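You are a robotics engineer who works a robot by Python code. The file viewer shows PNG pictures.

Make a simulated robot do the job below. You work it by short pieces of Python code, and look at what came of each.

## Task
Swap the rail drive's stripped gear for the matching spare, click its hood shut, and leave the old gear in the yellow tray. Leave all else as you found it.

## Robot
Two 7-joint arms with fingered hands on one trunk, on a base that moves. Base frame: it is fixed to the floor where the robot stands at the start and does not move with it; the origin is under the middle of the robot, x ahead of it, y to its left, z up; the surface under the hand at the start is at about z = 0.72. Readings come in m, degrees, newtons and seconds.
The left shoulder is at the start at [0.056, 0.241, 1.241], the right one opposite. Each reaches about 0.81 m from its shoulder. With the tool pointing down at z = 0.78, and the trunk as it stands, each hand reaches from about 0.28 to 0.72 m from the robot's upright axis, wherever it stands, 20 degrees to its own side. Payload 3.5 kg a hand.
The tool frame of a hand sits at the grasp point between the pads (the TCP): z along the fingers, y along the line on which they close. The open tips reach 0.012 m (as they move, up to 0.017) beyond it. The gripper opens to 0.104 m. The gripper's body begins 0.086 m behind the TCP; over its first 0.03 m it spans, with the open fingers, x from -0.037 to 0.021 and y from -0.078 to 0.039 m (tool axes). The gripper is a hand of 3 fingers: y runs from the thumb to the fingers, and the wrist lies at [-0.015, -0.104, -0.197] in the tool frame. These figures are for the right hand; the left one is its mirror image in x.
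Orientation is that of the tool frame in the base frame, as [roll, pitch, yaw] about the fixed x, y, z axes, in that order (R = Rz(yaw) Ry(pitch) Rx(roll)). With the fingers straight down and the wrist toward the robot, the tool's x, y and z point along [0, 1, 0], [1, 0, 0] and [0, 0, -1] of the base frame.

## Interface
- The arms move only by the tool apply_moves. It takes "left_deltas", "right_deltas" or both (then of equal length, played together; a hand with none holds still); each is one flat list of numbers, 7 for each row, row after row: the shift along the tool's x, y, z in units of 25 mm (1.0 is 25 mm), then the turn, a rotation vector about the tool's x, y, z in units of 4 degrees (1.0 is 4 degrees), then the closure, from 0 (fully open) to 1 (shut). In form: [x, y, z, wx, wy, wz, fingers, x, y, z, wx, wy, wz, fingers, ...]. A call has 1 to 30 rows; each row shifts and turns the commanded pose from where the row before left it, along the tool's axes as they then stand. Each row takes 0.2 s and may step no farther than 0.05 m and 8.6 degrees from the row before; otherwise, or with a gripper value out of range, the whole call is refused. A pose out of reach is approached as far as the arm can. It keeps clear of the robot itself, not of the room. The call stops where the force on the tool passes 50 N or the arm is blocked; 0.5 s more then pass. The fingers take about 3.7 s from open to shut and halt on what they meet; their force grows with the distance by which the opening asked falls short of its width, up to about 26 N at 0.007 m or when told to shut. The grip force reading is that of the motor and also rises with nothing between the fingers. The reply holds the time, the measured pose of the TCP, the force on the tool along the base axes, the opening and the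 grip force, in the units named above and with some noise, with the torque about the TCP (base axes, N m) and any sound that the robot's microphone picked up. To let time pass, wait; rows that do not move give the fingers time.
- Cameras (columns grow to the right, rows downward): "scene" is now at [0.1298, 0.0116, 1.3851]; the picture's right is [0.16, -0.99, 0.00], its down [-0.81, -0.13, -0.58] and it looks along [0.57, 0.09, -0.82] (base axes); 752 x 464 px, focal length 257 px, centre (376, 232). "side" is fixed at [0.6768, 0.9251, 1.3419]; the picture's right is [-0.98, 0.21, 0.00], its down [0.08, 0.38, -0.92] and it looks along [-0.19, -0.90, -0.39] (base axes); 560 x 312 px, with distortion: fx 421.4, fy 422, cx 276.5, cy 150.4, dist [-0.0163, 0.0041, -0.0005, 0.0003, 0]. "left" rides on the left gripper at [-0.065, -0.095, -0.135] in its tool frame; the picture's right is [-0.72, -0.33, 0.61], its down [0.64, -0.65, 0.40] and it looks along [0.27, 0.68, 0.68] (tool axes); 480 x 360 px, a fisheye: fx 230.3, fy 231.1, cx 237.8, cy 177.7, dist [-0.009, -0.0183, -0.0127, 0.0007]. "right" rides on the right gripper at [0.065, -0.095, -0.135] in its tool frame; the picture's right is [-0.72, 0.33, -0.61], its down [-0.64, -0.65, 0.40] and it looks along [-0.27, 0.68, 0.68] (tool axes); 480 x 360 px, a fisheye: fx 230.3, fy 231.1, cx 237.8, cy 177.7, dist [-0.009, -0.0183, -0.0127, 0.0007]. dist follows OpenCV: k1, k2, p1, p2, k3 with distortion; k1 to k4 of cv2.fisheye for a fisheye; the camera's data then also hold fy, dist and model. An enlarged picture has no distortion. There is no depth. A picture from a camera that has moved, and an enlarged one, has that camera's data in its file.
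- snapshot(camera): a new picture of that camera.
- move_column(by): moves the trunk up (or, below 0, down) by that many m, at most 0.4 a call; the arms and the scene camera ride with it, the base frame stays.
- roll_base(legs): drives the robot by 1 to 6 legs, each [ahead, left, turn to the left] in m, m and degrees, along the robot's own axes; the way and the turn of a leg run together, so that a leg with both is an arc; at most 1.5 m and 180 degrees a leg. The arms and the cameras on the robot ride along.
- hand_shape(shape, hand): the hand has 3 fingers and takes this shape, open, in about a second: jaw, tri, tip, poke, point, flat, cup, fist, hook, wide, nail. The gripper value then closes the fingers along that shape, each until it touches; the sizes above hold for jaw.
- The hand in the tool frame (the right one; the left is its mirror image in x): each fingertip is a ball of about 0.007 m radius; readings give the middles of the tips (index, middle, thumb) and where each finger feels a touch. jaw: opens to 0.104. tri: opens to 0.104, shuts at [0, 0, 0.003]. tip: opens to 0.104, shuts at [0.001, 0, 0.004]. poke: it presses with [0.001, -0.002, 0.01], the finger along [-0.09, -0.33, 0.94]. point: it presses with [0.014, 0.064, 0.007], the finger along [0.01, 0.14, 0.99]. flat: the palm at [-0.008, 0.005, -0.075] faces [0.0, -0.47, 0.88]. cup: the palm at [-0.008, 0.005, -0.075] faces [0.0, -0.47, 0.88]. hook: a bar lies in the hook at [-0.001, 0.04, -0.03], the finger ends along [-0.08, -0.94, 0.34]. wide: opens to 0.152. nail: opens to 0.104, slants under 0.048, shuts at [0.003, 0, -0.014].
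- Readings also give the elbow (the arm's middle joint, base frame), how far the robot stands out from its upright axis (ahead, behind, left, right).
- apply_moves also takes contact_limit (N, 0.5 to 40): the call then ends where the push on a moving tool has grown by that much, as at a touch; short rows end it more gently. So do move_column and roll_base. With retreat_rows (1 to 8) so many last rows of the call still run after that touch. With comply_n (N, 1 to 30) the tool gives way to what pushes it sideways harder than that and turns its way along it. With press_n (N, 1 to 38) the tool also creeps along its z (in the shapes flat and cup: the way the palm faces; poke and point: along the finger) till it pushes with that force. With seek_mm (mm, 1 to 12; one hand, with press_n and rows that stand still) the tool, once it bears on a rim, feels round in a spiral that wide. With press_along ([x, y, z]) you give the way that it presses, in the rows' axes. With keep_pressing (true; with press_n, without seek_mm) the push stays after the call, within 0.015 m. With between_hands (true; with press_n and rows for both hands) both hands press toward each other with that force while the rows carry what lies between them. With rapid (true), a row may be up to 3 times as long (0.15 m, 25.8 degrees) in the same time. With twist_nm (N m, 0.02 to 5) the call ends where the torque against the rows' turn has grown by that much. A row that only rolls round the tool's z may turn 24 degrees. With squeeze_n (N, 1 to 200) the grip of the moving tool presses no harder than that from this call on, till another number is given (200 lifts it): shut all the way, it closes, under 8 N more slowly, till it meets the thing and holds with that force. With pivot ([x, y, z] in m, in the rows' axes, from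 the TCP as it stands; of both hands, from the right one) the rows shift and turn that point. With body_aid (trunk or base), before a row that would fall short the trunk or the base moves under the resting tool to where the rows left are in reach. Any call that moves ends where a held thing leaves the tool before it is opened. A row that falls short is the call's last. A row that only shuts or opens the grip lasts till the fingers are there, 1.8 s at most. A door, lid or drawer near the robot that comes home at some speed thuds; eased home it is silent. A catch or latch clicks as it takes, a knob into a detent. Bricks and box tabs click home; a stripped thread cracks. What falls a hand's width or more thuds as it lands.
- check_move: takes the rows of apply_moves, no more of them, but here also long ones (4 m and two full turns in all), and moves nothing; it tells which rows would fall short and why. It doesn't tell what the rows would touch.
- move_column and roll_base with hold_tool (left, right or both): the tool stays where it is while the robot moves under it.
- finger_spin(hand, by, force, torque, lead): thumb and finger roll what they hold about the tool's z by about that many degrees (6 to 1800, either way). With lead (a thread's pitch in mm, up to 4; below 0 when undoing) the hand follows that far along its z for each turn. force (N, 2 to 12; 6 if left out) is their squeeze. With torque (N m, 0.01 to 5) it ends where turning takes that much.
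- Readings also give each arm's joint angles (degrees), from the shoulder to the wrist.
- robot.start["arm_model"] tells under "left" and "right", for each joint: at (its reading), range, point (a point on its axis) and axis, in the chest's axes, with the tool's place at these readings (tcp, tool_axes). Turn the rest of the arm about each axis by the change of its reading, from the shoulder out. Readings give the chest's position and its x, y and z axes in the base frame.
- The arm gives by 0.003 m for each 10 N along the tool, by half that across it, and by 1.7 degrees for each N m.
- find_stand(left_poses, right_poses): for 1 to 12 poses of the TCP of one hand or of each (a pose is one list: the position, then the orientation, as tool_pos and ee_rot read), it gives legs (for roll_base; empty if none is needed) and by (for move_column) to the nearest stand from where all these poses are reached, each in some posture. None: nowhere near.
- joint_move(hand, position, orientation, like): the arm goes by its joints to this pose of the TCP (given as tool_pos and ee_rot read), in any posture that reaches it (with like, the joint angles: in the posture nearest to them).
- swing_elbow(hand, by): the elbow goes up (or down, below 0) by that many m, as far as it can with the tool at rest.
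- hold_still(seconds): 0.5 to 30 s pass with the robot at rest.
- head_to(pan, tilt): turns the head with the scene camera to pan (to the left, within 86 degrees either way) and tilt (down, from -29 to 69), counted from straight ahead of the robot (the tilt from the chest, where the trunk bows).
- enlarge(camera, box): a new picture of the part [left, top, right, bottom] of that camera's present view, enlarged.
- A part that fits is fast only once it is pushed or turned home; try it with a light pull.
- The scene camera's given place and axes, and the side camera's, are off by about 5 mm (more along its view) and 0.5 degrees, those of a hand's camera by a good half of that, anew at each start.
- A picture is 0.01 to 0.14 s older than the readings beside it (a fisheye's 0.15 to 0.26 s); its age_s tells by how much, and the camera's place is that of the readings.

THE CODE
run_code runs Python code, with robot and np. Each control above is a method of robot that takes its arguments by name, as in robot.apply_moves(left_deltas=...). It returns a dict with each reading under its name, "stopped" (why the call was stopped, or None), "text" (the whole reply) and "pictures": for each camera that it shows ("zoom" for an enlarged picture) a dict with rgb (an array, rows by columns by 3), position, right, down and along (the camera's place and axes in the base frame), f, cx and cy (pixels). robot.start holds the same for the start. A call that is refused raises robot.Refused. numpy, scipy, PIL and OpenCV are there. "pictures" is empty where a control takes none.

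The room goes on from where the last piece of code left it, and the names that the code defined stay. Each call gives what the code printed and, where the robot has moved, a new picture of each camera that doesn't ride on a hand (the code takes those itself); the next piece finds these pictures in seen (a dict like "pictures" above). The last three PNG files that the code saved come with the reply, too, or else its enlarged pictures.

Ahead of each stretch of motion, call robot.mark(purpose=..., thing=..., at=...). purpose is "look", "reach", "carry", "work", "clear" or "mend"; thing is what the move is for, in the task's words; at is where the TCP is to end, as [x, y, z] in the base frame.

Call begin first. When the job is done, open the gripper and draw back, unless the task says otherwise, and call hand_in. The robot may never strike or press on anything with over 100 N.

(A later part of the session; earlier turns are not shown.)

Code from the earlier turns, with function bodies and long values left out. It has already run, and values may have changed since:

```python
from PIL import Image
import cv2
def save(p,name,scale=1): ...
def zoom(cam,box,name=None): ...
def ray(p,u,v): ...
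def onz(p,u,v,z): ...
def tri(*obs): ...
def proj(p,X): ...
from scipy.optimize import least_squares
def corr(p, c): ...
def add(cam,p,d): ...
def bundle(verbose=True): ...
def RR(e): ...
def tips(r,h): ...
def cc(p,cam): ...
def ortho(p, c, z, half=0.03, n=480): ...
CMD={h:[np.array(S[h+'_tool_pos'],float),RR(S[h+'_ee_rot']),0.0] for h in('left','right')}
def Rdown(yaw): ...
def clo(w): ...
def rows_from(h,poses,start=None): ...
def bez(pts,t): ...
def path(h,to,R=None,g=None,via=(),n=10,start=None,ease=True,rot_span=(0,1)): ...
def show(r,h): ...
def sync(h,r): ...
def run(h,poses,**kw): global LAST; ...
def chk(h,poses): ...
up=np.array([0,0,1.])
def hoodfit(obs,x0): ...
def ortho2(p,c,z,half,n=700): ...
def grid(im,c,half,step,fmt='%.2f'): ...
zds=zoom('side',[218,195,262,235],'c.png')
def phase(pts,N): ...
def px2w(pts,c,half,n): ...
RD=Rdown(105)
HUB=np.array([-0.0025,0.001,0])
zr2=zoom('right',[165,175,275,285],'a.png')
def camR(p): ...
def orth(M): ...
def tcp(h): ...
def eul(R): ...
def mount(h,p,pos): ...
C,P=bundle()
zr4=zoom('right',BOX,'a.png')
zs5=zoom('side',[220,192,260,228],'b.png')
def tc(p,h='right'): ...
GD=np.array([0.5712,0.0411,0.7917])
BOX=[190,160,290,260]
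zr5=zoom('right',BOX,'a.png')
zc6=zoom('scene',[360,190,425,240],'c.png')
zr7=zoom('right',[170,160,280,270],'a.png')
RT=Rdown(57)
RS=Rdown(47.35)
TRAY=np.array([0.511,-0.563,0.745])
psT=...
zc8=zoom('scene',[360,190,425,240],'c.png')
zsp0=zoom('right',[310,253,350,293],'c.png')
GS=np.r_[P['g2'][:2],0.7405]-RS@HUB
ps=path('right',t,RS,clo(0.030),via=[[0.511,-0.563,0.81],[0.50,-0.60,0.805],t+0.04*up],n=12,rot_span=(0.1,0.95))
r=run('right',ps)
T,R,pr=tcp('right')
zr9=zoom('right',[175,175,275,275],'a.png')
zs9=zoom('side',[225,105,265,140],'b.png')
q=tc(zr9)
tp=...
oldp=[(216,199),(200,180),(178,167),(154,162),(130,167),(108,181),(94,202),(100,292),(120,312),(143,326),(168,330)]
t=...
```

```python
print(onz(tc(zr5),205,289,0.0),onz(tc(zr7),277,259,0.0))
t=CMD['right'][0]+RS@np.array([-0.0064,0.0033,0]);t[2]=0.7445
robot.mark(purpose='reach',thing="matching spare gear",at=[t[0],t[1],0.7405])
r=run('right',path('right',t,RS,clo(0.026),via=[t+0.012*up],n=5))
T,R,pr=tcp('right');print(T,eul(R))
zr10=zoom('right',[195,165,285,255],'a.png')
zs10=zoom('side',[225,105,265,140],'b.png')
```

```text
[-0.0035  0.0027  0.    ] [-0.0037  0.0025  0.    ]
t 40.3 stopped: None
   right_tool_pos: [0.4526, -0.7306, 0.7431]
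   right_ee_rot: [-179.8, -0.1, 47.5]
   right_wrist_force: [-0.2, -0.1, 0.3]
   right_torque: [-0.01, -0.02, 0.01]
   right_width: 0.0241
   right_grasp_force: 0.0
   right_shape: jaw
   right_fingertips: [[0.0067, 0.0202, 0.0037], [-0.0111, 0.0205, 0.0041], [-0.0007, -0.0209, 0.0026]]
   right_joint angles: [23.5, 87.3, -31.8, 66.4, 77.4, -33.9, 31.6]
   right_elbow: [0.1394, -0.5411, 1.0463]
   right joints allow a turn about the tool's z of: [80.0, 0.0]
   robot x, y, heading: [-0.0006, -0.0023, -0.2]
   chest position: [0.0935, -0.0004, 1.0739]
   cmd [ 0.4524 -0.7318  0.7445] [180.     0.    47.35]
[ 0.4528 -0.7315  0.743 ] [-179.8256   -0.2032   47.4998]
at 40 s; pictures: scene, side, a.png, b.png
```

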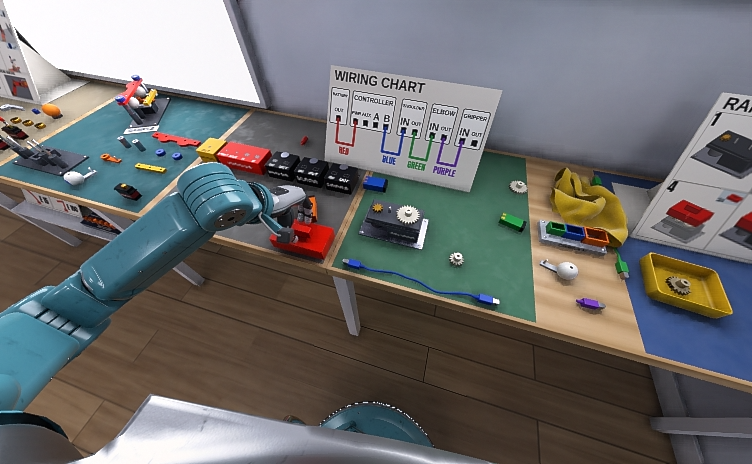

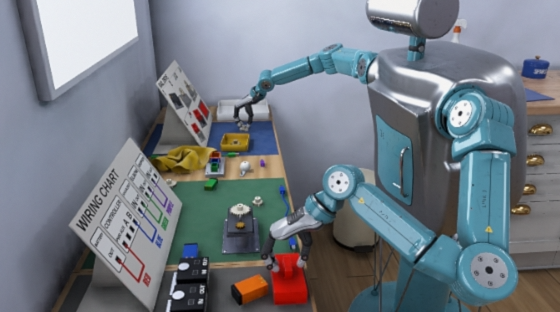

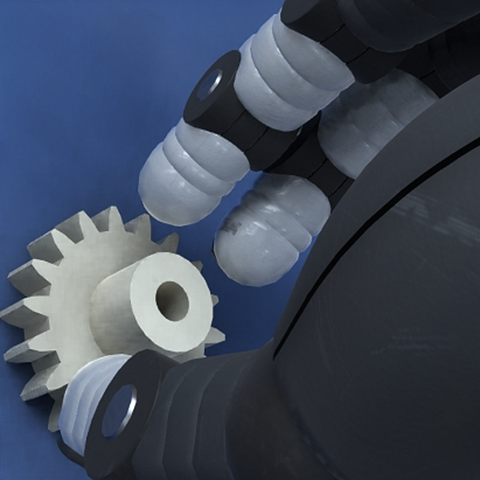

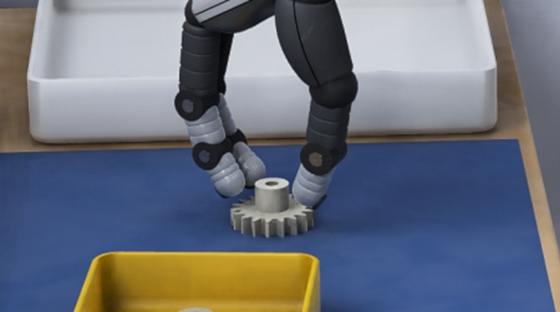

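```python
for t in tips(r,'right'): print(proj(cc(zs10,'side'),t))
print(tri((cc(zr10,'right'),172,301),(cc(zs10,'side'),271.5,183.5)))
print(tri((cc(zr4,'right'),175,304),(cc(zs5,'side'),280.5,191)))
a=ortho2(tc(zr4),[0,0],0.0035,0.0125,600);b=ortho2(tc(zr10),[0,0],0.0035,0.0125,600)
Image.fromarray(np.hstack([grid(a,[0,0],0.0125,0.005,'%.3f'),grid(b,[0,0],0.0125,0.005,'%.3f')])).save('a.png')
```

```text
[229.0138 186.0719]
[249.951  175.8064]
[310.1101 193.9389]
(array([ 0.4528, -0.7313,  0.7419]), [0.0001, 0.0001])
(array([0.5723, 0.0398, 0.7921]), [0.0009, 0.0009])
at 40 s; pictures: a.png
```

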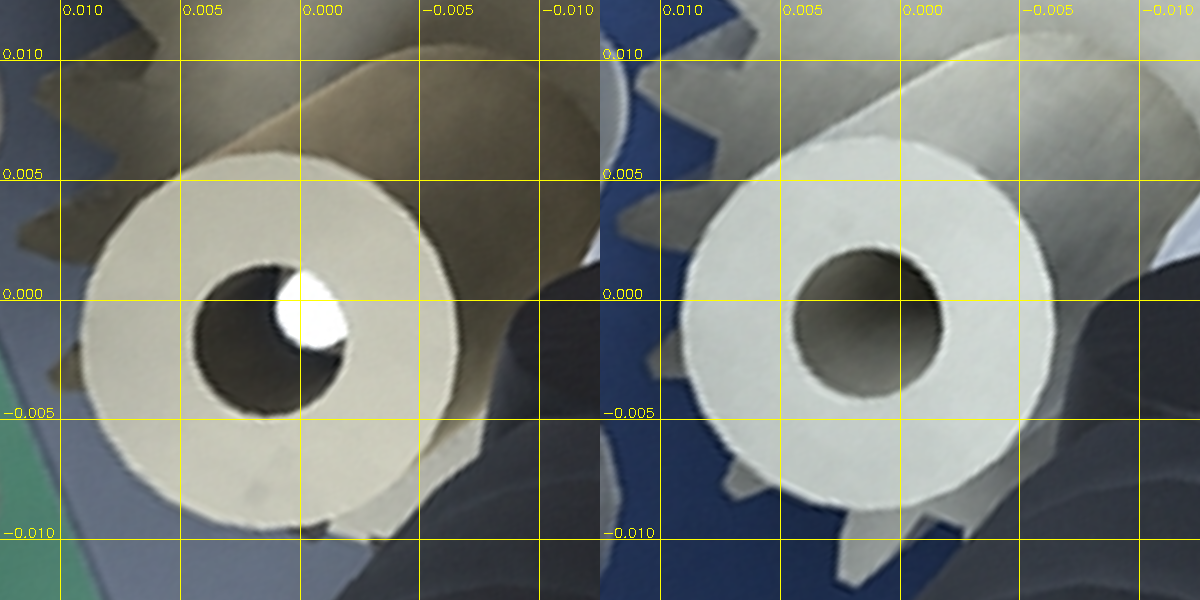

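```python
GS=CMD['right'][0]+RS@np.array([0.001,0.0002,0]);GS[2]=0.7405
r=run('right',path('right',GS,RS,clo(0.022),n=2,ease=False)+[(GS,RS,1.0)]*3,squeeze_n=12)
T,R,_=tcp('right');print(T,eul(R))
zr11=zoom('right',BOX,'a.png')
zs11=zoom('side',[225,105,265,140],'b.png')
```

```text
t 42.3 stopped: None
   right_tool_pos: [0.4537, -0.7316, 0.7397]
   right_ee_rot: [-179.8, -0.1, 47.5]
   right_wrist_force: [-0.9, 0.0, 0.6]
   right_mean force: [0.17, 0.24, -0.05]
   right_torque: [-0.03, -0.03, -0.04]
   right_width: 0.0063
   right_grasp_force: 8.0
   right_shape: jaw
   right_fingertips: [[0.0074, 0.0092, 0.0037], [-0.0113, 0.0112, 0.0052], [0.0007, -0.0125, 0.0025]]
   right_touch: [[0.003, 0.0057, 0.0043], [-0.0072, 0.0067, 0.0059], [-0.0004, -0.0067, 0.0029]]
   right_joint angles: [24.0, 86.3, -31.5, 65.7, 76.8, -34.3, 31.1]
   right_elbow: [0.1428, -0.5403, 1.0382]
   right joints allow a turn about the tool's z of: [80.0, 0.0]
   robot x, y, heading: [-0.0006, -0.0023, -0.2]
   chest position: [0.0935, -0.0004, 1.074]
   cmd [ 0.4532 -0.7312  0.7405] [180.     0.    47.35]
[ 0.4531 -0.7318  0.7402] [-179.724    -0.1639   47.5388]
at 42 s; pictures: scene, side, a.png, b.png
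```

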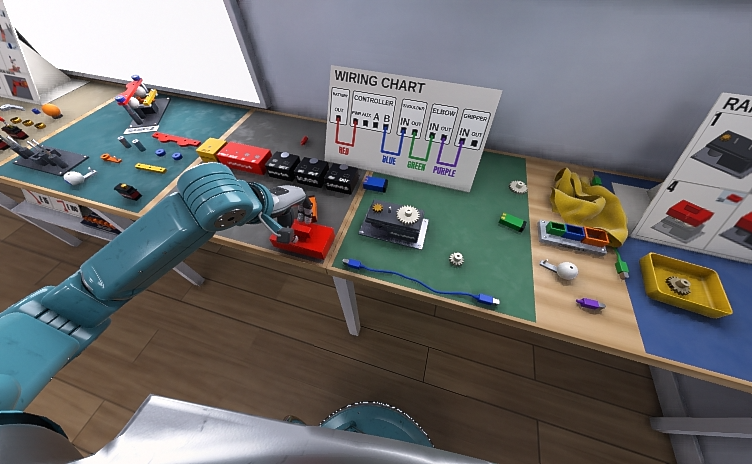

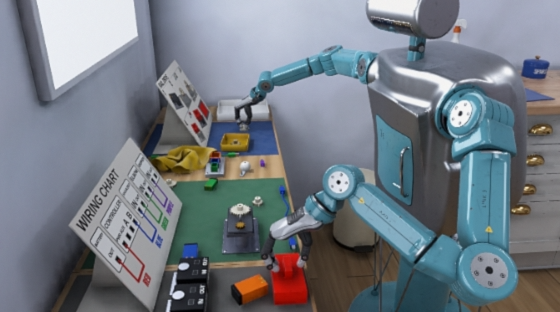

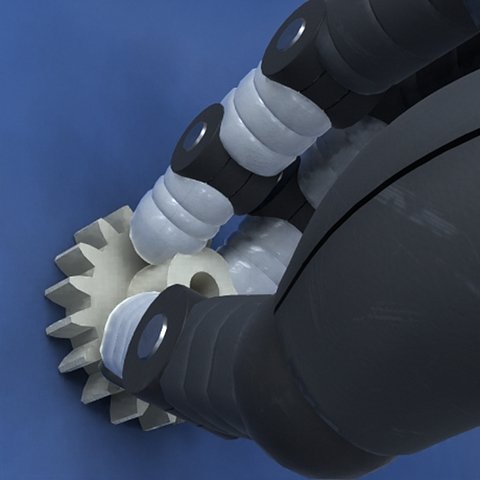

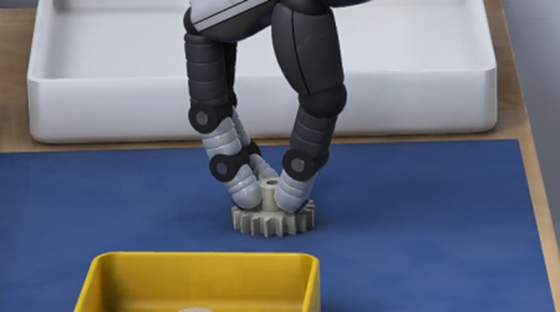

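```python
robot.mark(purpose='carry',thing="matching spare gear",at=GD.tolist())
t=GD+0.028*up
ps=path('right',t,RD,1.0,via=[GS+0.10*up,GS+0.14*up,[0.62,-0.30,0.82],[0.572,0.038,0.872]],n=30,rot_span=(0.06,0.93))
print(np.array([p[0] for p in ps]))
r=run('right',ps)
T,R,_=tcp('right');print(T,eul(R))
zr12=zoom('right',[170,160,280,270],'a.png')
zs12=zoom('side',[220,185,260,228],'b.png')
zc12=zoom('scene',[360,190,425,240],'c.png')
```

```text
[[ 0.4532 -0.7312  0.7494]
 [ 0.4533 -0.7308  0.7617]
 [ 0.454  -0.729   0.7773]
 [ 0.4562 -0.7228  0.7952]
 [ 0.461  -0.7088  0.8116]
 [ 0.4678 -0.6876  0.8236]
 [ 0.4756 -0.6618  0.8317]
 [ 0.484  -0.6327  0.8373]
 [ 0.4927 -0.601   0.8412]
 [ 0.5014 -0.567   0.8439]
 [ 0.5101 -0.5312  0.8457]
 [ 0.5187 -0.4938  0.847 ]
 [ 0.5269 -0.4552  0.8477]
 [ 0.5348 -0.4158  0.8481]
 [ 0.5421 -0.376   0.8482]
 [ 0.5487 -0.336   0.8482]
 [ 0.5547 -0.2963  0.848 ]
 [ 0.56   -0.2572  0.8478]
 [ 0.5645 -0.2191  0.8474]
 [ 0.5681 -0.1823  0.8469]
 [ 0.571  -0.1473  0.8464]
 [ 0.5731 -0.1142  0.8457]
 [ 0.5744 -0.0835  0.8447]
 [ 0.5751 -0.0553  0.8435]
 [ 0.5751 -0.0301  0.8419]
 [ 0.5747 -0.0079  0.8398]
 [ 0.5739  0.011   0.8369]
 [ 0.5728  0.0262  0.833 ]
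 [ 0.5718  0.037   0.8273]
 [ 0.5712  0.0411  0.8197]]
t 48.7 stopped: None
   right_tool_pos: [0.5702, 0.0421, 0.8205]
   right_ee_rot: [180.0, -0.1, 104.8]
   right_wrist_force: [0.1, -0.6, 0.7]
   right_torque: [-0.03, 0.02, 0.0]
   right_width: 0.0064
   right_grasp_force: 9.3
   right_shape: jaw
   right_fingertips: [[0.0074, 0.0092, 0.0037], [-0.0113, 0.0112, 0.0052], [0.0007, -0.0104, 0.0037]]
   right_touch: [[0.0033, 0.0048, 0.0044], [-0.0081, 0.0075, 0.0039], [-0.0004, -0.0066, 0.003]]
   right_joint angles: [70.6, 4.1, -58.6, 94.2, 23.6, -92.9, 48.9]
   right_elbow: [0.3694, -0.2373, 0.9127]
   right joints allow a turn about the tool's z of: [90.0, -110.0]
   robot x, y, heading: [-0.0006, -0.0023, -0.2]
   chest position: [0.0935, -0.0004, 1.074]
   cmd [0.5712 0.0411 0.8197] [180.   0. 105.]
[0.5706 0.0424 0.8193] [179.9176  -0.2266 105.0311]
at 49 s; pictures: scene, side, a.png, b.png, c.png
```

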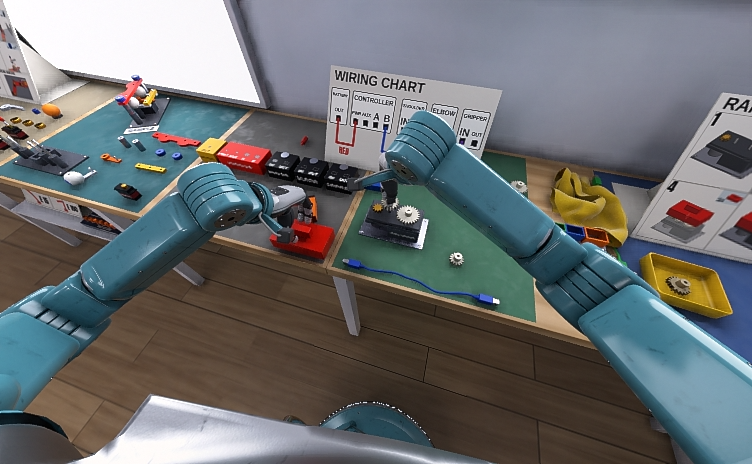

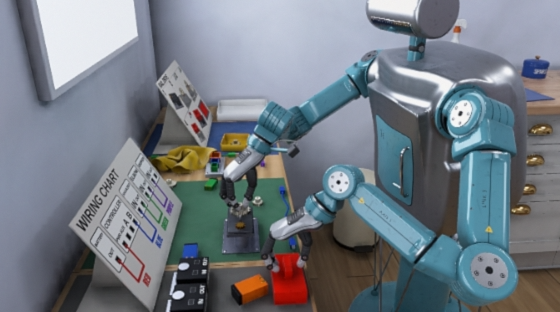

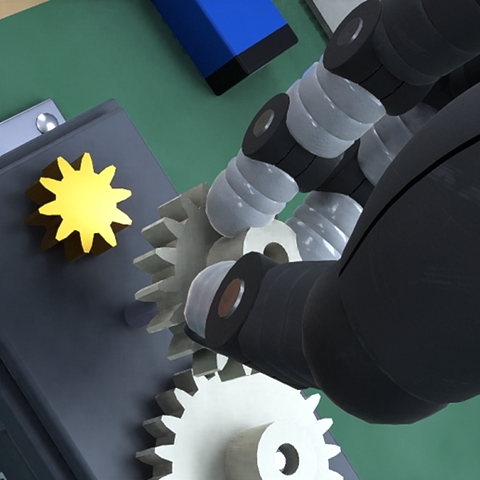

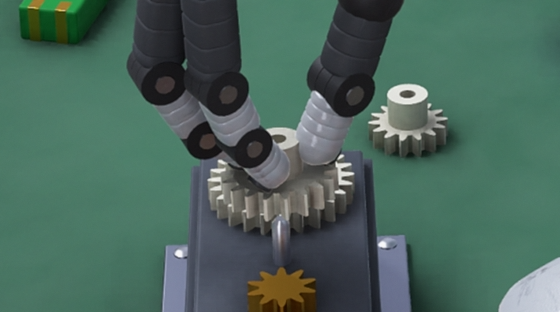

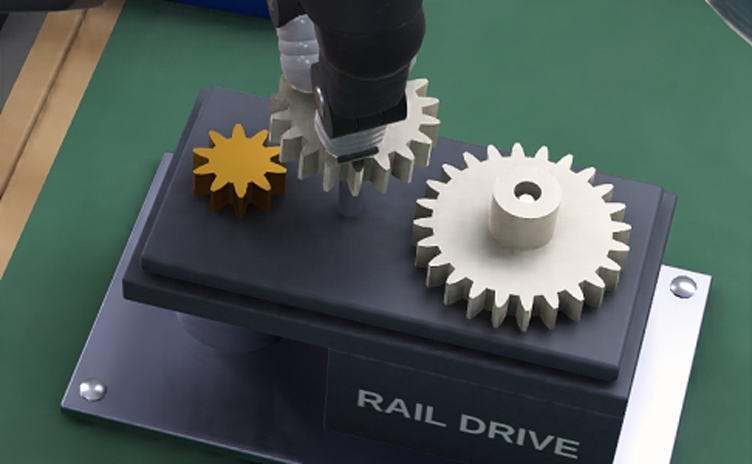

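```python
def crop(p,box,s):
    l,t,rr,b=box;q=dict(p)
    q['rgb']=cv2.resize(p['rgb'][t:b,l:rr],None,fx=s,fy=s,interpolation=cv2.INTER_CUBIC)
    q['f']=p['f']*s;q['cx']=(p['cx']-l+0.5)*s-0.5;q['cy']=(p['cy']-t+0.5)*s-0.5
    if 'fy' in p:q['fy']=p['fy']*s
    return q
def azoom(cam,box,n=4):
    ps=[zoom(cam,box) for _ in range(n)];q=dict(ps[0]);q['rgb']=np.mean([p['rgb'] for p in ps],0).astype('u1');return q
sA=crop(azoom('scene',[370,194,420,226]),(20,0,560,400),2);save(sA,'a.png')
sB=crop(azoom('side',[226,198,254,228]),(140,0,420,312),3);save(sB,'b.png')
sC=crop(azoom('right',[190,190,255,255]),(0,0,480,480),2);save(sC,'c.png')
```

```text
at 49 s; pictures: a.png, b.png, c.png
```

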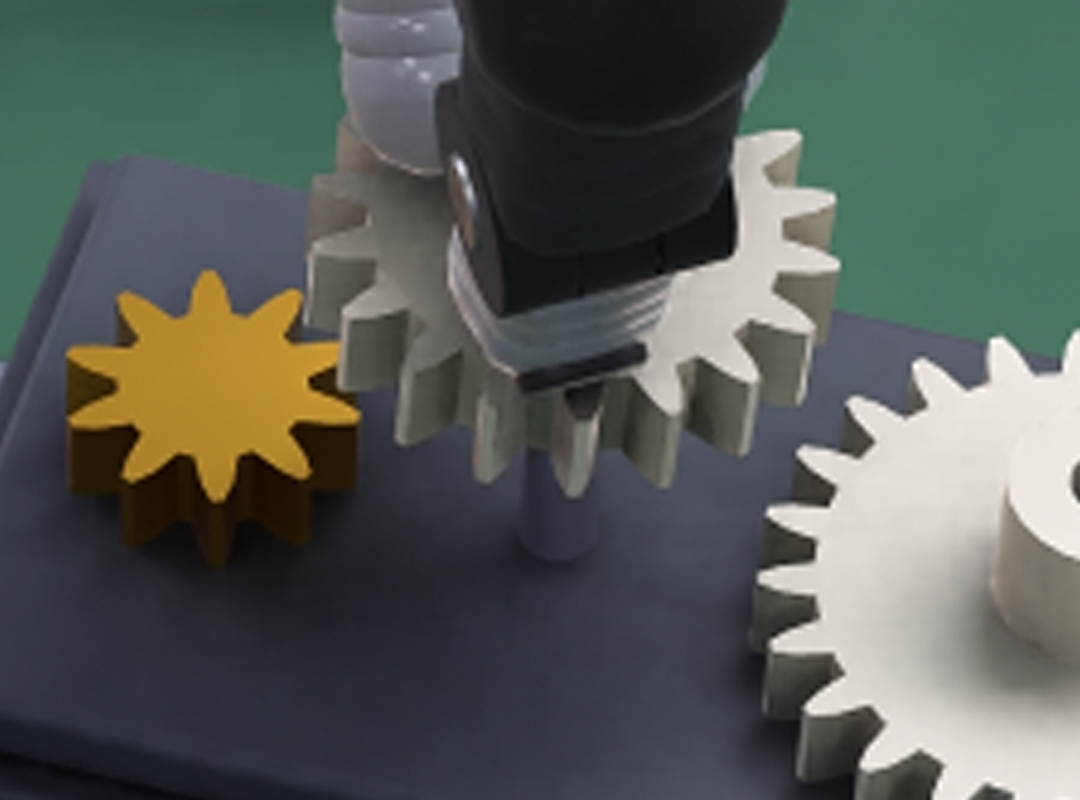

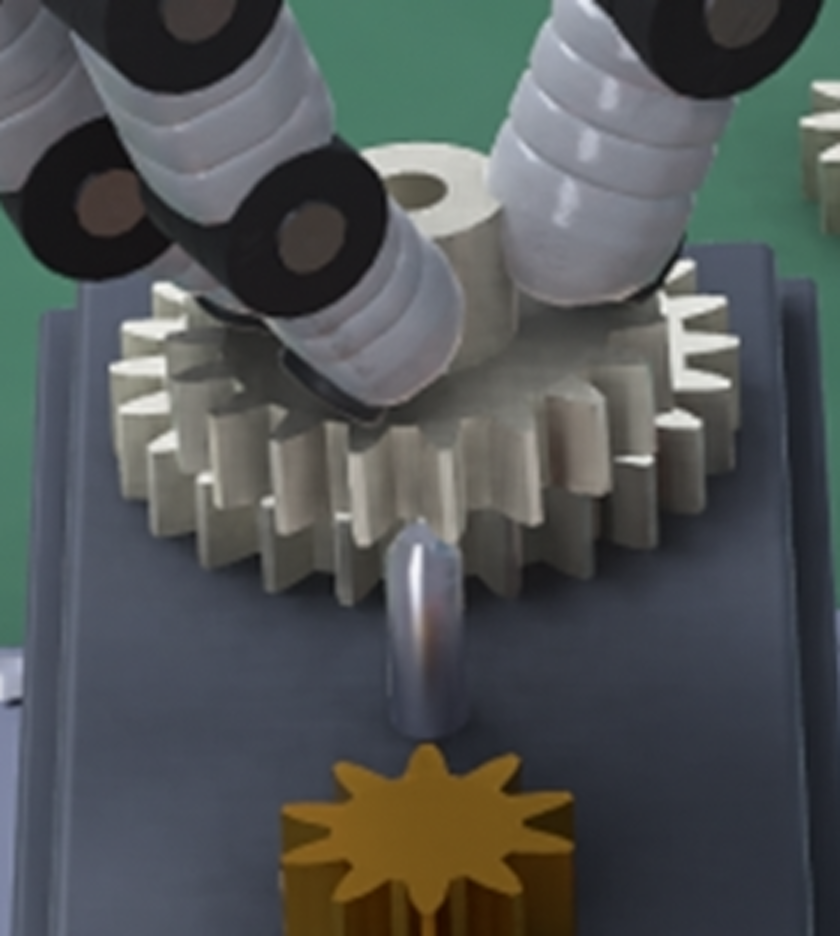

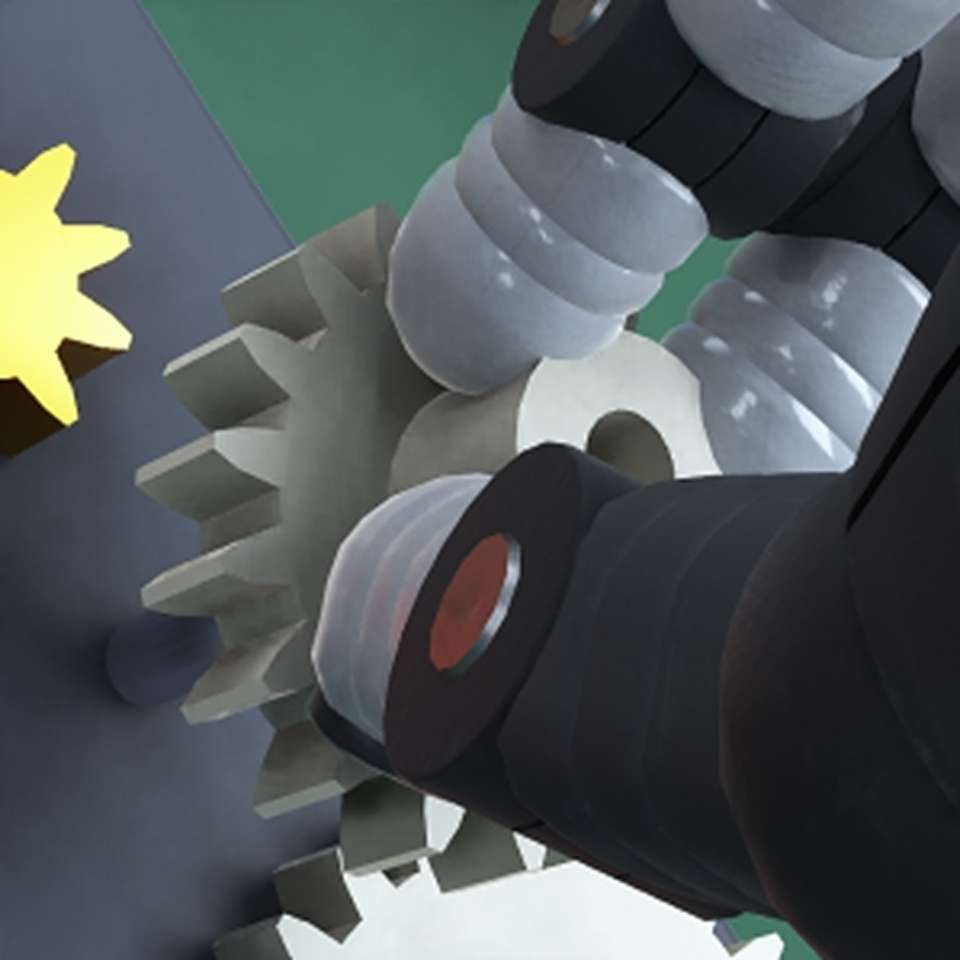

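```python
def gearpts(x,rt=0.0197,N=18):
    R=RR([x[3],x[4],0]);an=np.radians(x[5]+np.arange(N)*360/N)
    ring=np.c_[rt*np.cos(an),rt*np.sin(an),np.zeros(N)]
    return dict(b=x[:3]+ring@R.T,t=x[:3]+(ring+0.008*up)@R.T,h=(x[:3]+R@(0.020*up))[None])
def gearfit(obs,x0,free=()):
    def res(x):
        G=gearpts(x,x[6]);out=[]
        for i,(p,d) in enumerate(obs):
            off=x[7+2*free.index(i):9+2*free.index(i)] if i in free else 0
            for k,pts in d.items():
                U=np.array([proj(p,X) for X in G[k]])+off
                for uv in pts:
                    e=U-np.array(uv);out+=list(e[np.argmin((e**2).sum(1))])
        return np.array(out)
    s=least_squares(res,np.r_[x0,0.0197,np.zeros(2*len(free))],x_scale=[.001]*3+[1]*3+[.001]+[5]*2*len(free),loss='soft_l1',f_scale=3)
    print(s.x,'rms',np.sqrt(np.mean(s.fun**2)));return s.x
A_,B_,C_=cc(sA,'scene'),cc(sB,'side'),cc(sC,'right')
print(sA['position'],zc8['position'],zc6['position'],sA['along'],zc8['along'])
pin,e=tri((cc(zc8,'scene'),352,160.5),(B_,423,527));print('pin',pin,e)
print('pinion',tri((A_,213,386),(B_,428,828)))
print('big',tri((cc(zc12,'scene'),526.5,192),(cc(zds,'side'),280,80)))
oA=dict(t=[(797,134),(836,198),(839,265),(812,327),(753,380),(674,412),(583,420),(491,406),(410,370),(348,316),(315,250),(314,181)],b=[(801,403),(744,455),(665,488),(574,497),(483,483),(402,444),(341,389),(308,323)])
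oB=dict(t=[(170,372),(213,413),(277,440),(358,454),(447,449),(532,430),(604,400),(652,366)],b=[(220,505),(283,533),(363,546),(452,542),(537,524),(608,492)],h=[(406,191)])
oC=dict(t=[(383,206),(304,250),(246,329),(216,438),(225,565),(265,688),(345,788)],b=[(224,293),(165,372),(136,477),(144,600),(185,720),(260,815)],h=[(630,461)])
for ph in(8,12):
    x=gearfit([(A_,oA),(B_,oB)],[pin[0],pin[1],0.799,0,0,ph])
x2=gearfit([(A_,oA),(B_,oB),(C_,oC)],x[:6],free=(2,))
x3=gearfit([(C_,oC)],x[:6]);x4=gearfit([(A_,oA)],x[:6]);x5=gearfit([(B_,oB)],x[:6])
```

```text
[0.2029 0.0115 1.2108] [0.2029 0.0117 1.2108] [0.2027 0.0117 1.2112] [ 0.5717  0.0898 -0.8155] [ 0.5717  0.0898 -0.8155]
pin [0.5725 0.0376 0.789 ] [0.0003, 0.0003]
pinion (array([0.5763, 0.0651, 0.7792]), [0.0001, 0.0001])
big (array([ 0.567 , -0.0041,  0.7916]), [0.0002, 0.0002])
[0.5722 0.0378 0.7992 2.3516 0.5773 8.6558 0.0197] rms 2.5644096278079034
[0.5722 0.0378 0.7992 2.3516 0.5773 8.6558 0.0197] rms 2.564409590875685
[  0.572    0.0377   0.7992   1.6506   1.0836   8.3204   0.0196 -11.7552
 -50.9309] rms 2.75066435778938
[0.5728 0.0404 0.7999 1.8864 2.2265 8.6429 0.0196] rms 1.7711336725625497
[0.5646 0.0373 0.8071 1.9085 1.3099 8.9664 0.0192] rms 0.9683484798749363
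[0.574  0.0508 0.8074 2.0097 0.6907 9.3278 0.0195] rms 1.647667804392469
at 49 s; pictures: none, as the robot has not moved
```

```python
pp=[(208,271),(300,291),(360,416),(309,477),(218,502),(126,480),(69,421),(68,354),(120,294)]
pf=phase([onz(A_,u,v,0.7792)[:2] for u,v in pp],10);print(pf)
bgc=np.array([0.567,-0.0041])
bp=np.array([onz(A_,u,v,0.7794)[:2] for u,v in [(995,338),(917,359),(849,398),(798,450),(766,511),(758,578),(769,647),(804,712),(863,766)]])-bgc
zz=np.mean(np.exp(24j*np.arctan2(bp[:,1],bp[:,0])));bph=np.degrees(np.angle(zz))/24;print(bph,abs(zz),np.linalg.norm(bp,axis=1))
def ideal(c,ph,N):
    th=np.degrees(np.arctan2(*(c-pin[:2])[::-1]));pt=360/N
    d=(ph-(th+180)+pt/2)%pt-pt/2
    return (th-d*N/18+10)%20
print(ideal(pf[0][:2],pf[1],10),ideal(bgc,bph,24))
```

```text
(array([0.5763, 0.0651, 0.0118]), np.float64(10.821390818234159), np.float64(0.9935156266584443))
7.474621043025152 0.9987448141949262 [0.0257 0.0259 0.0258 0.0257 0.0257 0.0256 0.0257 0.0258 0.0254]
11.698024084208726 12.564566845331058
at 49 s; pictures: none, as the robot has not moved
```

```python
gb=np.array([0.5721,0.0378,0.7992]);goal=np.array([0.5725,0.0376,0.7915])
D=RR([0,0,3.5])@RR([1.8,1.1,0]).T
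R1=D@CMD['right'][1];t=goal+D@(CMD['right'][0]-gb);print(t,eul(R1))
r=run('right',path('right',t,R1,1.0,n=4))
sA=crop(azoom('scene',[370,194,420,226]),(20,0,560,400),2);save(sA,'a.png')
sB=crop(azoom('side',[226,198,254,228]),(140,0,420,312),3);save(sB,'b.png')
```

```text
[0.571  0.0415 0.8119] [179.4035   2.0233 108.5067]
t 49.6 stopped: None
   right_tool_pos: [0.5715, 0.0421, 0.8124]
   right_ee_rot: [179.6, 1.8, 108.3]
   right_wrist_force: [1.1, -0.2, -0.4]
   right_torque: [-0.02, 0.01, -0.01]
   right_width: 0.0064
   right_grasp_force: 9.5
   right_shape: jaw
   right_fingertips: [[0.0074, 0.0092, 0.0037], [-0.0113, 0.0112, 0.0052], [0.0007, -0.0104, 0.0037]]
   right_touch: [[0.0028, 0.0045, 0.0037], [-0.008, 0.007, 0.004], [-0.0011, -0.0064, 0.003]]
   right_joint angles: [70.4, 4.8, -59.8, 94.0, 23.7, -90.8, 46.0]
   right_elbow: [0.3701, -0.2413, 0.9089]
   right joints allow a turn about the tool's z of: [50.0, -110.0]
   robot x, y, heading: [-0.0006, -0.0023, -0.2]
   chest position: [0.0935, -0.0005, 1.074]
   cmd [0.571  0.0415 0.8119] [179.4035   2.0233 108.5067]
at 50 s; pictures: scene, side, a.png, b.png
```

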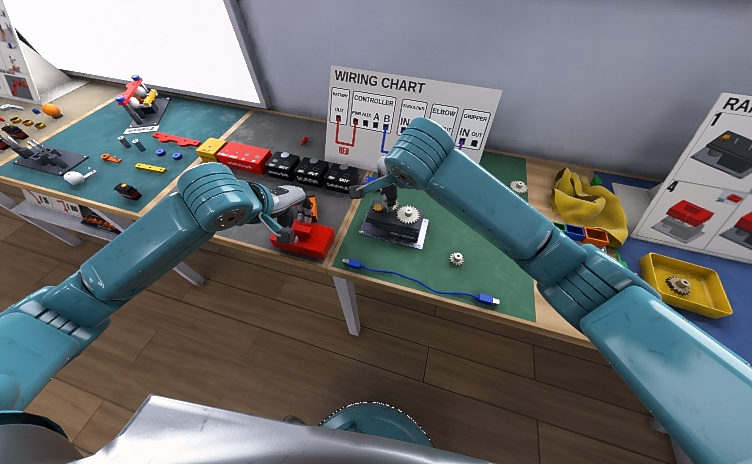

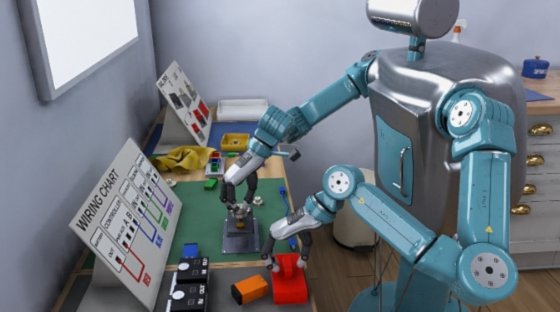

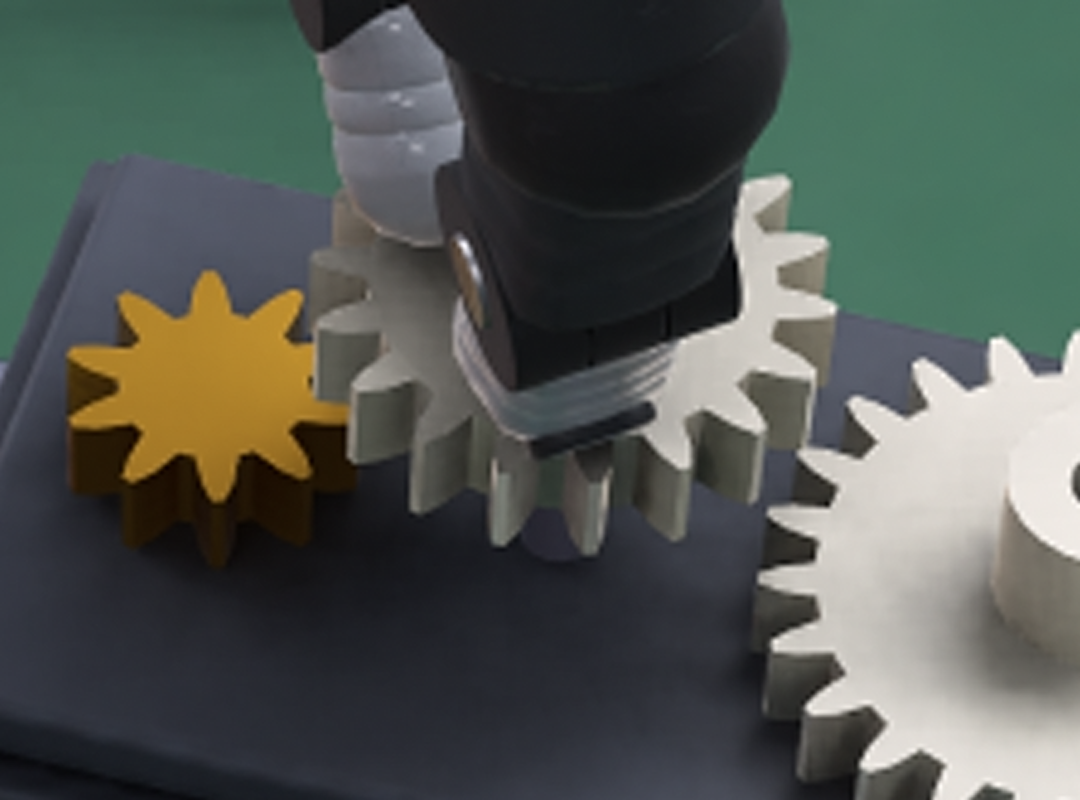

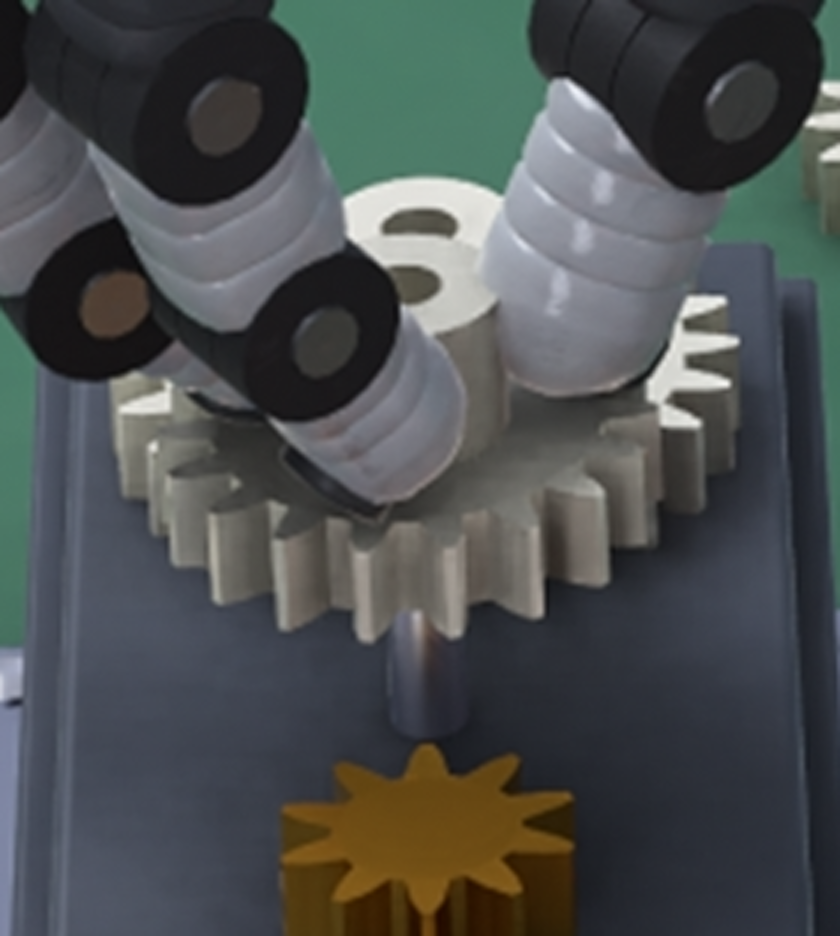

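```python
A_,B_=cc(sA,'scene'),cc(sB,'side')
oA=dict(t=[(787,179),(829,243),(836,312),(814,377),(762,433),(685,469),(596,481),(502,472),(420,440),(355,389),(317,325),(313,257)],b=[(803,446),(752,503),(676,540),(590,554),(499,546),(416,513),(352,461),(319,397)])
oB=dict(t=[(169,474),(213,514),(281,540),(363,550),(453,545),(535,526),(603,495)],b=[(173,564),(218,603),(286,631),(367,641),(454,637),(538,617),(607,583)],h=[(402,284)])
x=gearfit([(A_,oA),(B_,oB)],[pin[0],pin[1],0.7915,0,0,12]);print(pin)
```

```text
[ 0.5734  0.0377  0.791   0.8892  0.1752 12.0244  0.0197] rms 1.5408024478031597
[0.5725 0.0376 0.789 ]
at 50 s; pictures: none, as the robot has not moved
```

```python
p0=CMD['right'][0]+np.array([-0.0008,0,0])
robot.mark(purpose='work',thing="matching spare gear",at=(p0-0.020*up).tolist())
ps=[(p0-dz*up,R1,1.0) for dz in(0.001,0.0025,0.004,0.006,0.008,0.010,0.012,0.014,0.016,0.018,0.0195,0.021)]
r=run('right',ps,contact_limit=4)
sA=crop(azoom('scene',[370,194,420,226]),(20,0,560,400),2);save(sA,'a.png')
sB=crop(azoom('side',[226,198,254,228]),(140,0,420,312),3);save(sB,'b.png')
zr13=zoom('right',BOX,'c.png')
```

```text
t 52.5 stopped: None
   right_tool_pos: [0.5708, 0.0426, 0.791]
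   right_ee_rot: [179.6, 2.3, 108.3]
   right_wrist_force: [0.4, -2.1, 2.1]
   right_torque: [0.04, 0.07, -0.01]
   right_width: 0.0064
   right_grasp_force: 11.5
   right_shape: jaw
   right_fingertips: [[0.0057, 0.0083, 0.0044], [-0.0113, 0.0112, 0.0052], [0.0006, -0.0119, 0.0028]]
   right_touch: [[0.0023, 0.006, 0.0048], [-0.0076, 0.0061, 0.004], [-0.0001, -0.0081, 0.0048]]
   right_joint angles: [68.7, 4.8, -61.1, 92.8, 21.9, -88.7, 46.2]
   right_elbow: [0.3635, -0.2423, 0.901]
   right joints allow a turn about the tool's z of: [90.0, -110.0]
   robot x, y, heading: [-0.0006, -0.0023, -0.2]
   chest position: [0.0933, -0.0006, 1.0741]
   cmd [0.5702 0.0415 0.7909] [179.4035   2.0233 108.5067]
at 52 s; pictures: scene, side, a.png, b.png, c.png
```

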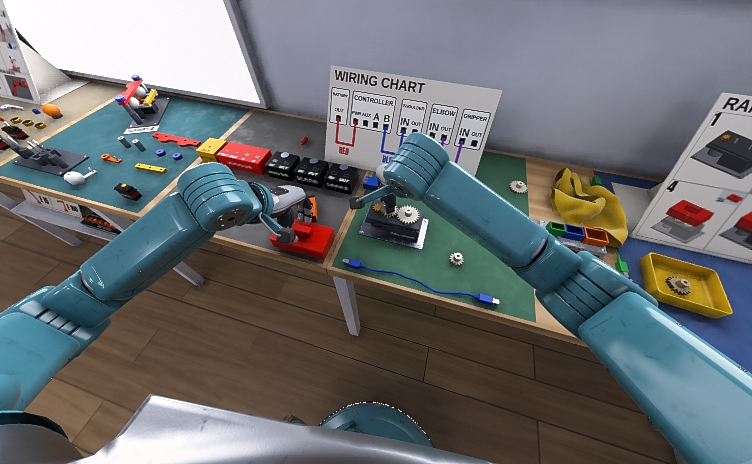

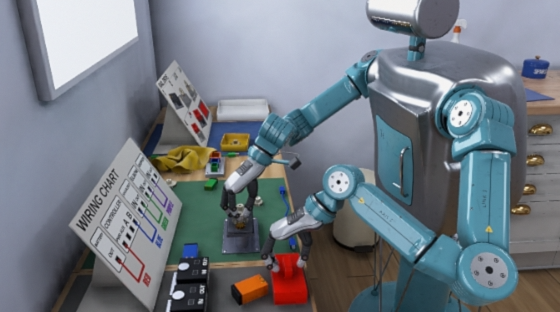

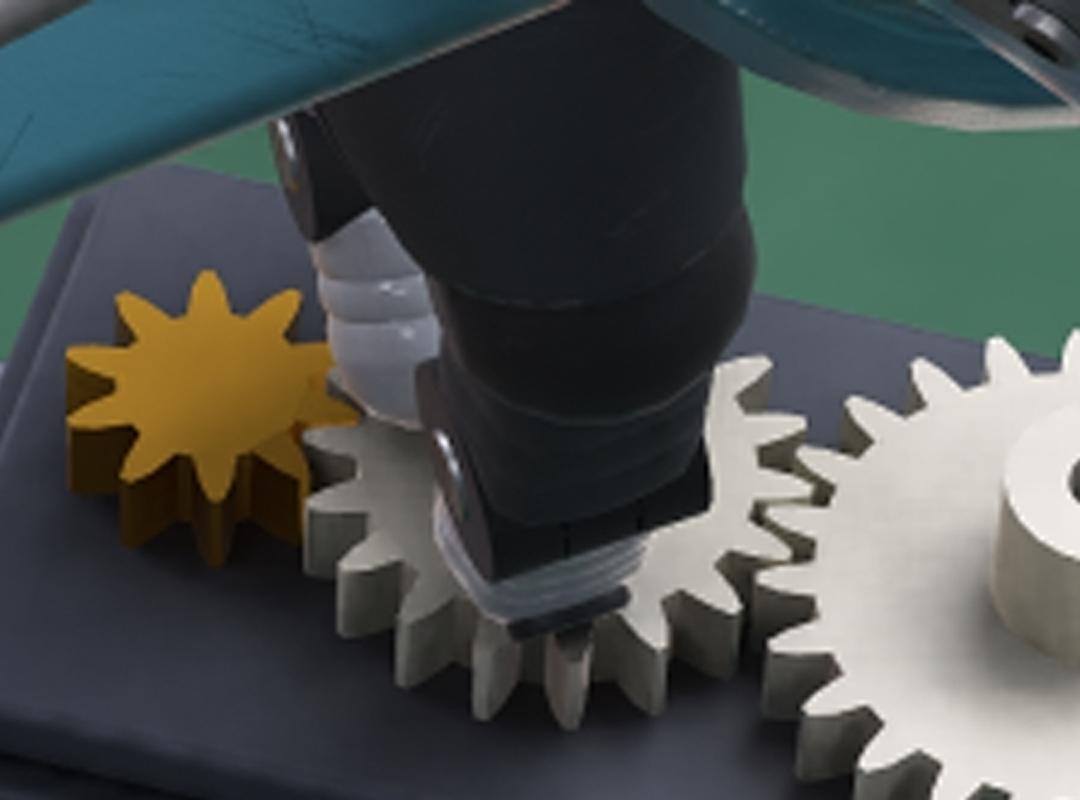

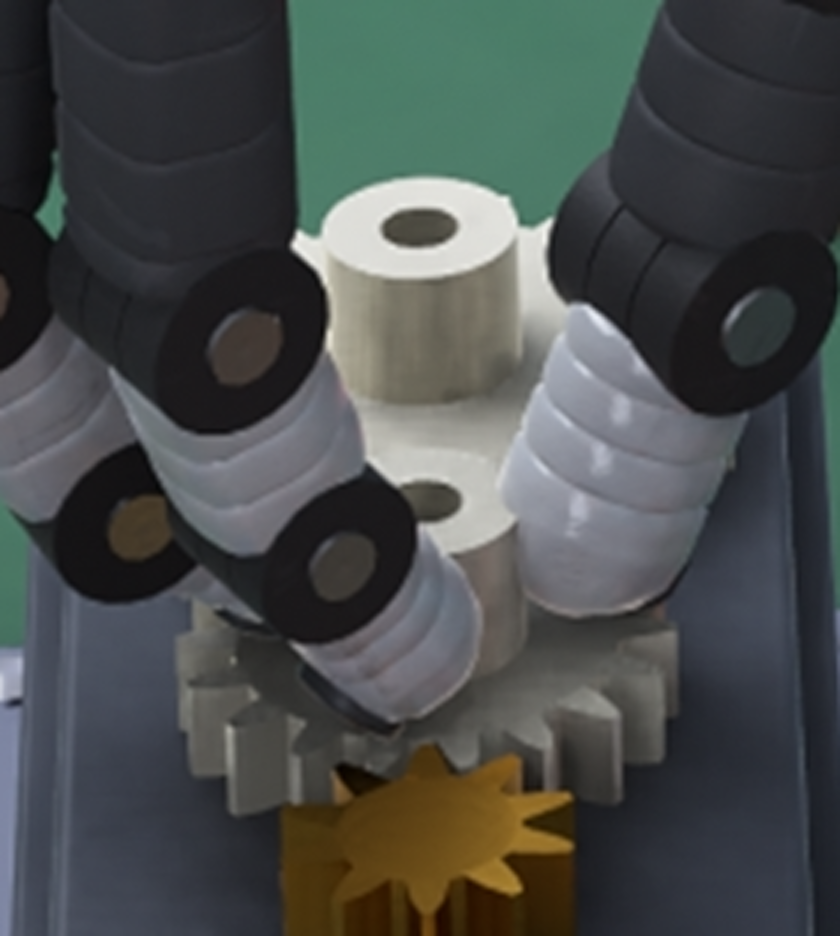

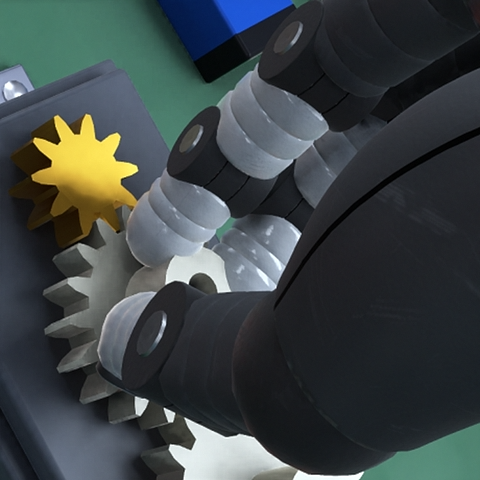

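```python
o,d=ray(zds,280.5,148.5);print('old hub top in this view',proj(sB,o+d),'px/mm',sB['f']/1050)
A_,B_=cc(sA,'scene'),cc(sB,'side')
oA=dict(t=[(768,359),(807,423),(812,490),(791,555),(739,610),(662,646),(573,656),(481,646),(402,616),(340,564),(306,501),(303,435)],b=[(732,678),(657,715),(570,729),(480,720),(401,687),(340,636)])
oB=dict(t=[(178,640),(190,684),(231,724),(617,712),(663,672),(677,627)],b=[(194,776),(235,814),(618,801),(664,762)],h=[(423,501)])
x=gearfit([(A_,oA),(B_,oB)],[pin[0],pin[1],0.7715,0,0,12])
RW=Rdown(100);W=np.array([0.54,-0.17,0.85])
psW=path('right',W,RW,clo(0.035),via=[CMD['right'][0]+0.06*up,CMD['right'][0]+0.065*up],n=12,rot_span=(0.15,1))
print(np.array([p[0] for p in psW]));chk('right',psW);
```

```text
old hub top in this view [422.0892 501.4109] px/mm 12.489428571428572
[ 0.5726  0.0377  0.7715 -0.1367 -0.0431 10.909   0.0197] rms 1.795888648679358
[[ 0.5702  0.0414  0.7994]
 [ 0.5701  0.0407  0.8142]
 [ 0.5691  0.0343  0.8333]
 [ 0.5661  0.0132  0.8457]
 [ 0.5622 -0.0144  0.8501]
 [ 0.558  -0.0441  0.8516]
 [ 0.5537 -0.0738  0.8519]
 [ 0.5497 -0.1018  0.8516]
 [ 0.5462 -0.1266  0.8511]
 [ 0.5433 -0.1469  0.8506]
 [ 0.5412 -0.1615  0.8502]
 [ 0.54   -0.17    0.85  ]]
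every row is in reach
right fingertips at the last pose, as now bent (base frame): [[0.547, -0.162, 0.845], [0.553, -0.178, 0.845], [0.528, -0.171, 0.846]]
at 52 s; pictures: scene, side
```

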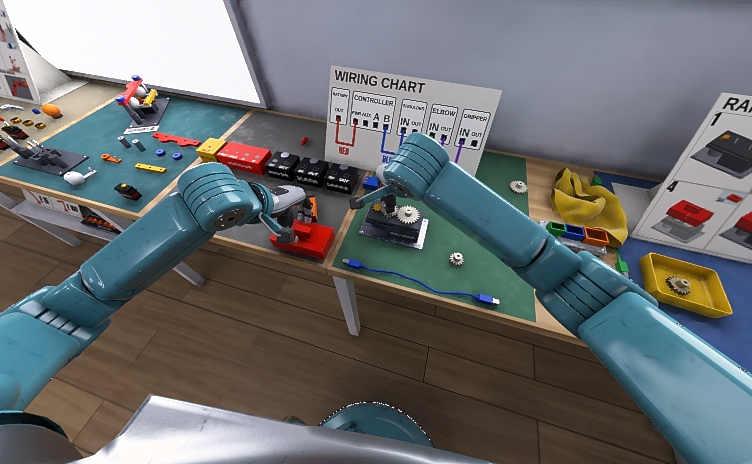

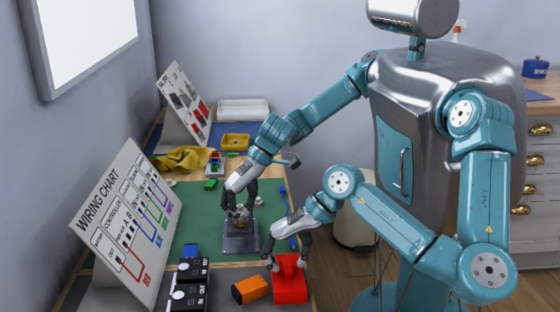

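```python
robot.mark(purpose='clear',thing="matching spare gear",at=W.tolist())
ps=[(CMD['right'][0],CMD['right'][1],clo(0.028))]+[(p,R,clo(0.028) if i<3 else 0.0) for i,(p,R,g) in enumerate(psW)]
r=run('right',ps)
zc14=azoom('scene',[355,190,435,255]);save(zc14,'a.png')
zl14=zoom('left',[170,120,350,300],'b.png')
zs14=zoom('side',[255,245,325,312],'c.png')
print(r['left_tool_pos'],r['left_ee_rot'],tcp('left')[0])
```

```text
t 56.6 stopped: None
   right_tool_pos: [0.5416, -0.1669, 0.8497]
   right_ee_rot: [-179.9, 0.1, 100.0]
   right_wrist_force: [-0.4, -0.2, 0.8]
   right_torque: [-0.01, 0.0, -0.04]
   right_width: 0.1012
   right_grasp_force: 0.1
   right_shape: jaw
   right_fingertips: [[0.0059, 0.0578, 0.0031], [-0.0108, 0.0588, 0.0035], [-0.0002, -0.0594, 0.0019]]
   right_joint angles: [64.2, 39.1, -44.7, 121.8, 40.5, -94.8, 46.2]
   right_elbow: [0.3116, -0.4142, 0.9249]
   right joints allow a turn about the tool's z of: [120.0, -210.0]
   robot x, y, heading: [-0.0006, -0.0023, -0.2]
   chest position: [0.0935, -0.0003, 1.0741]
   cmd [ 0.54 -0.17  0.85] [180.   0. 100.]
[0.4963, 0.2241, 0.7731] [179.9, 0.0, 82.3] [0.4956 0.2229 0.773 ]
at 57 s; pictures: scene, side, a.png, b.png, c.png
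```

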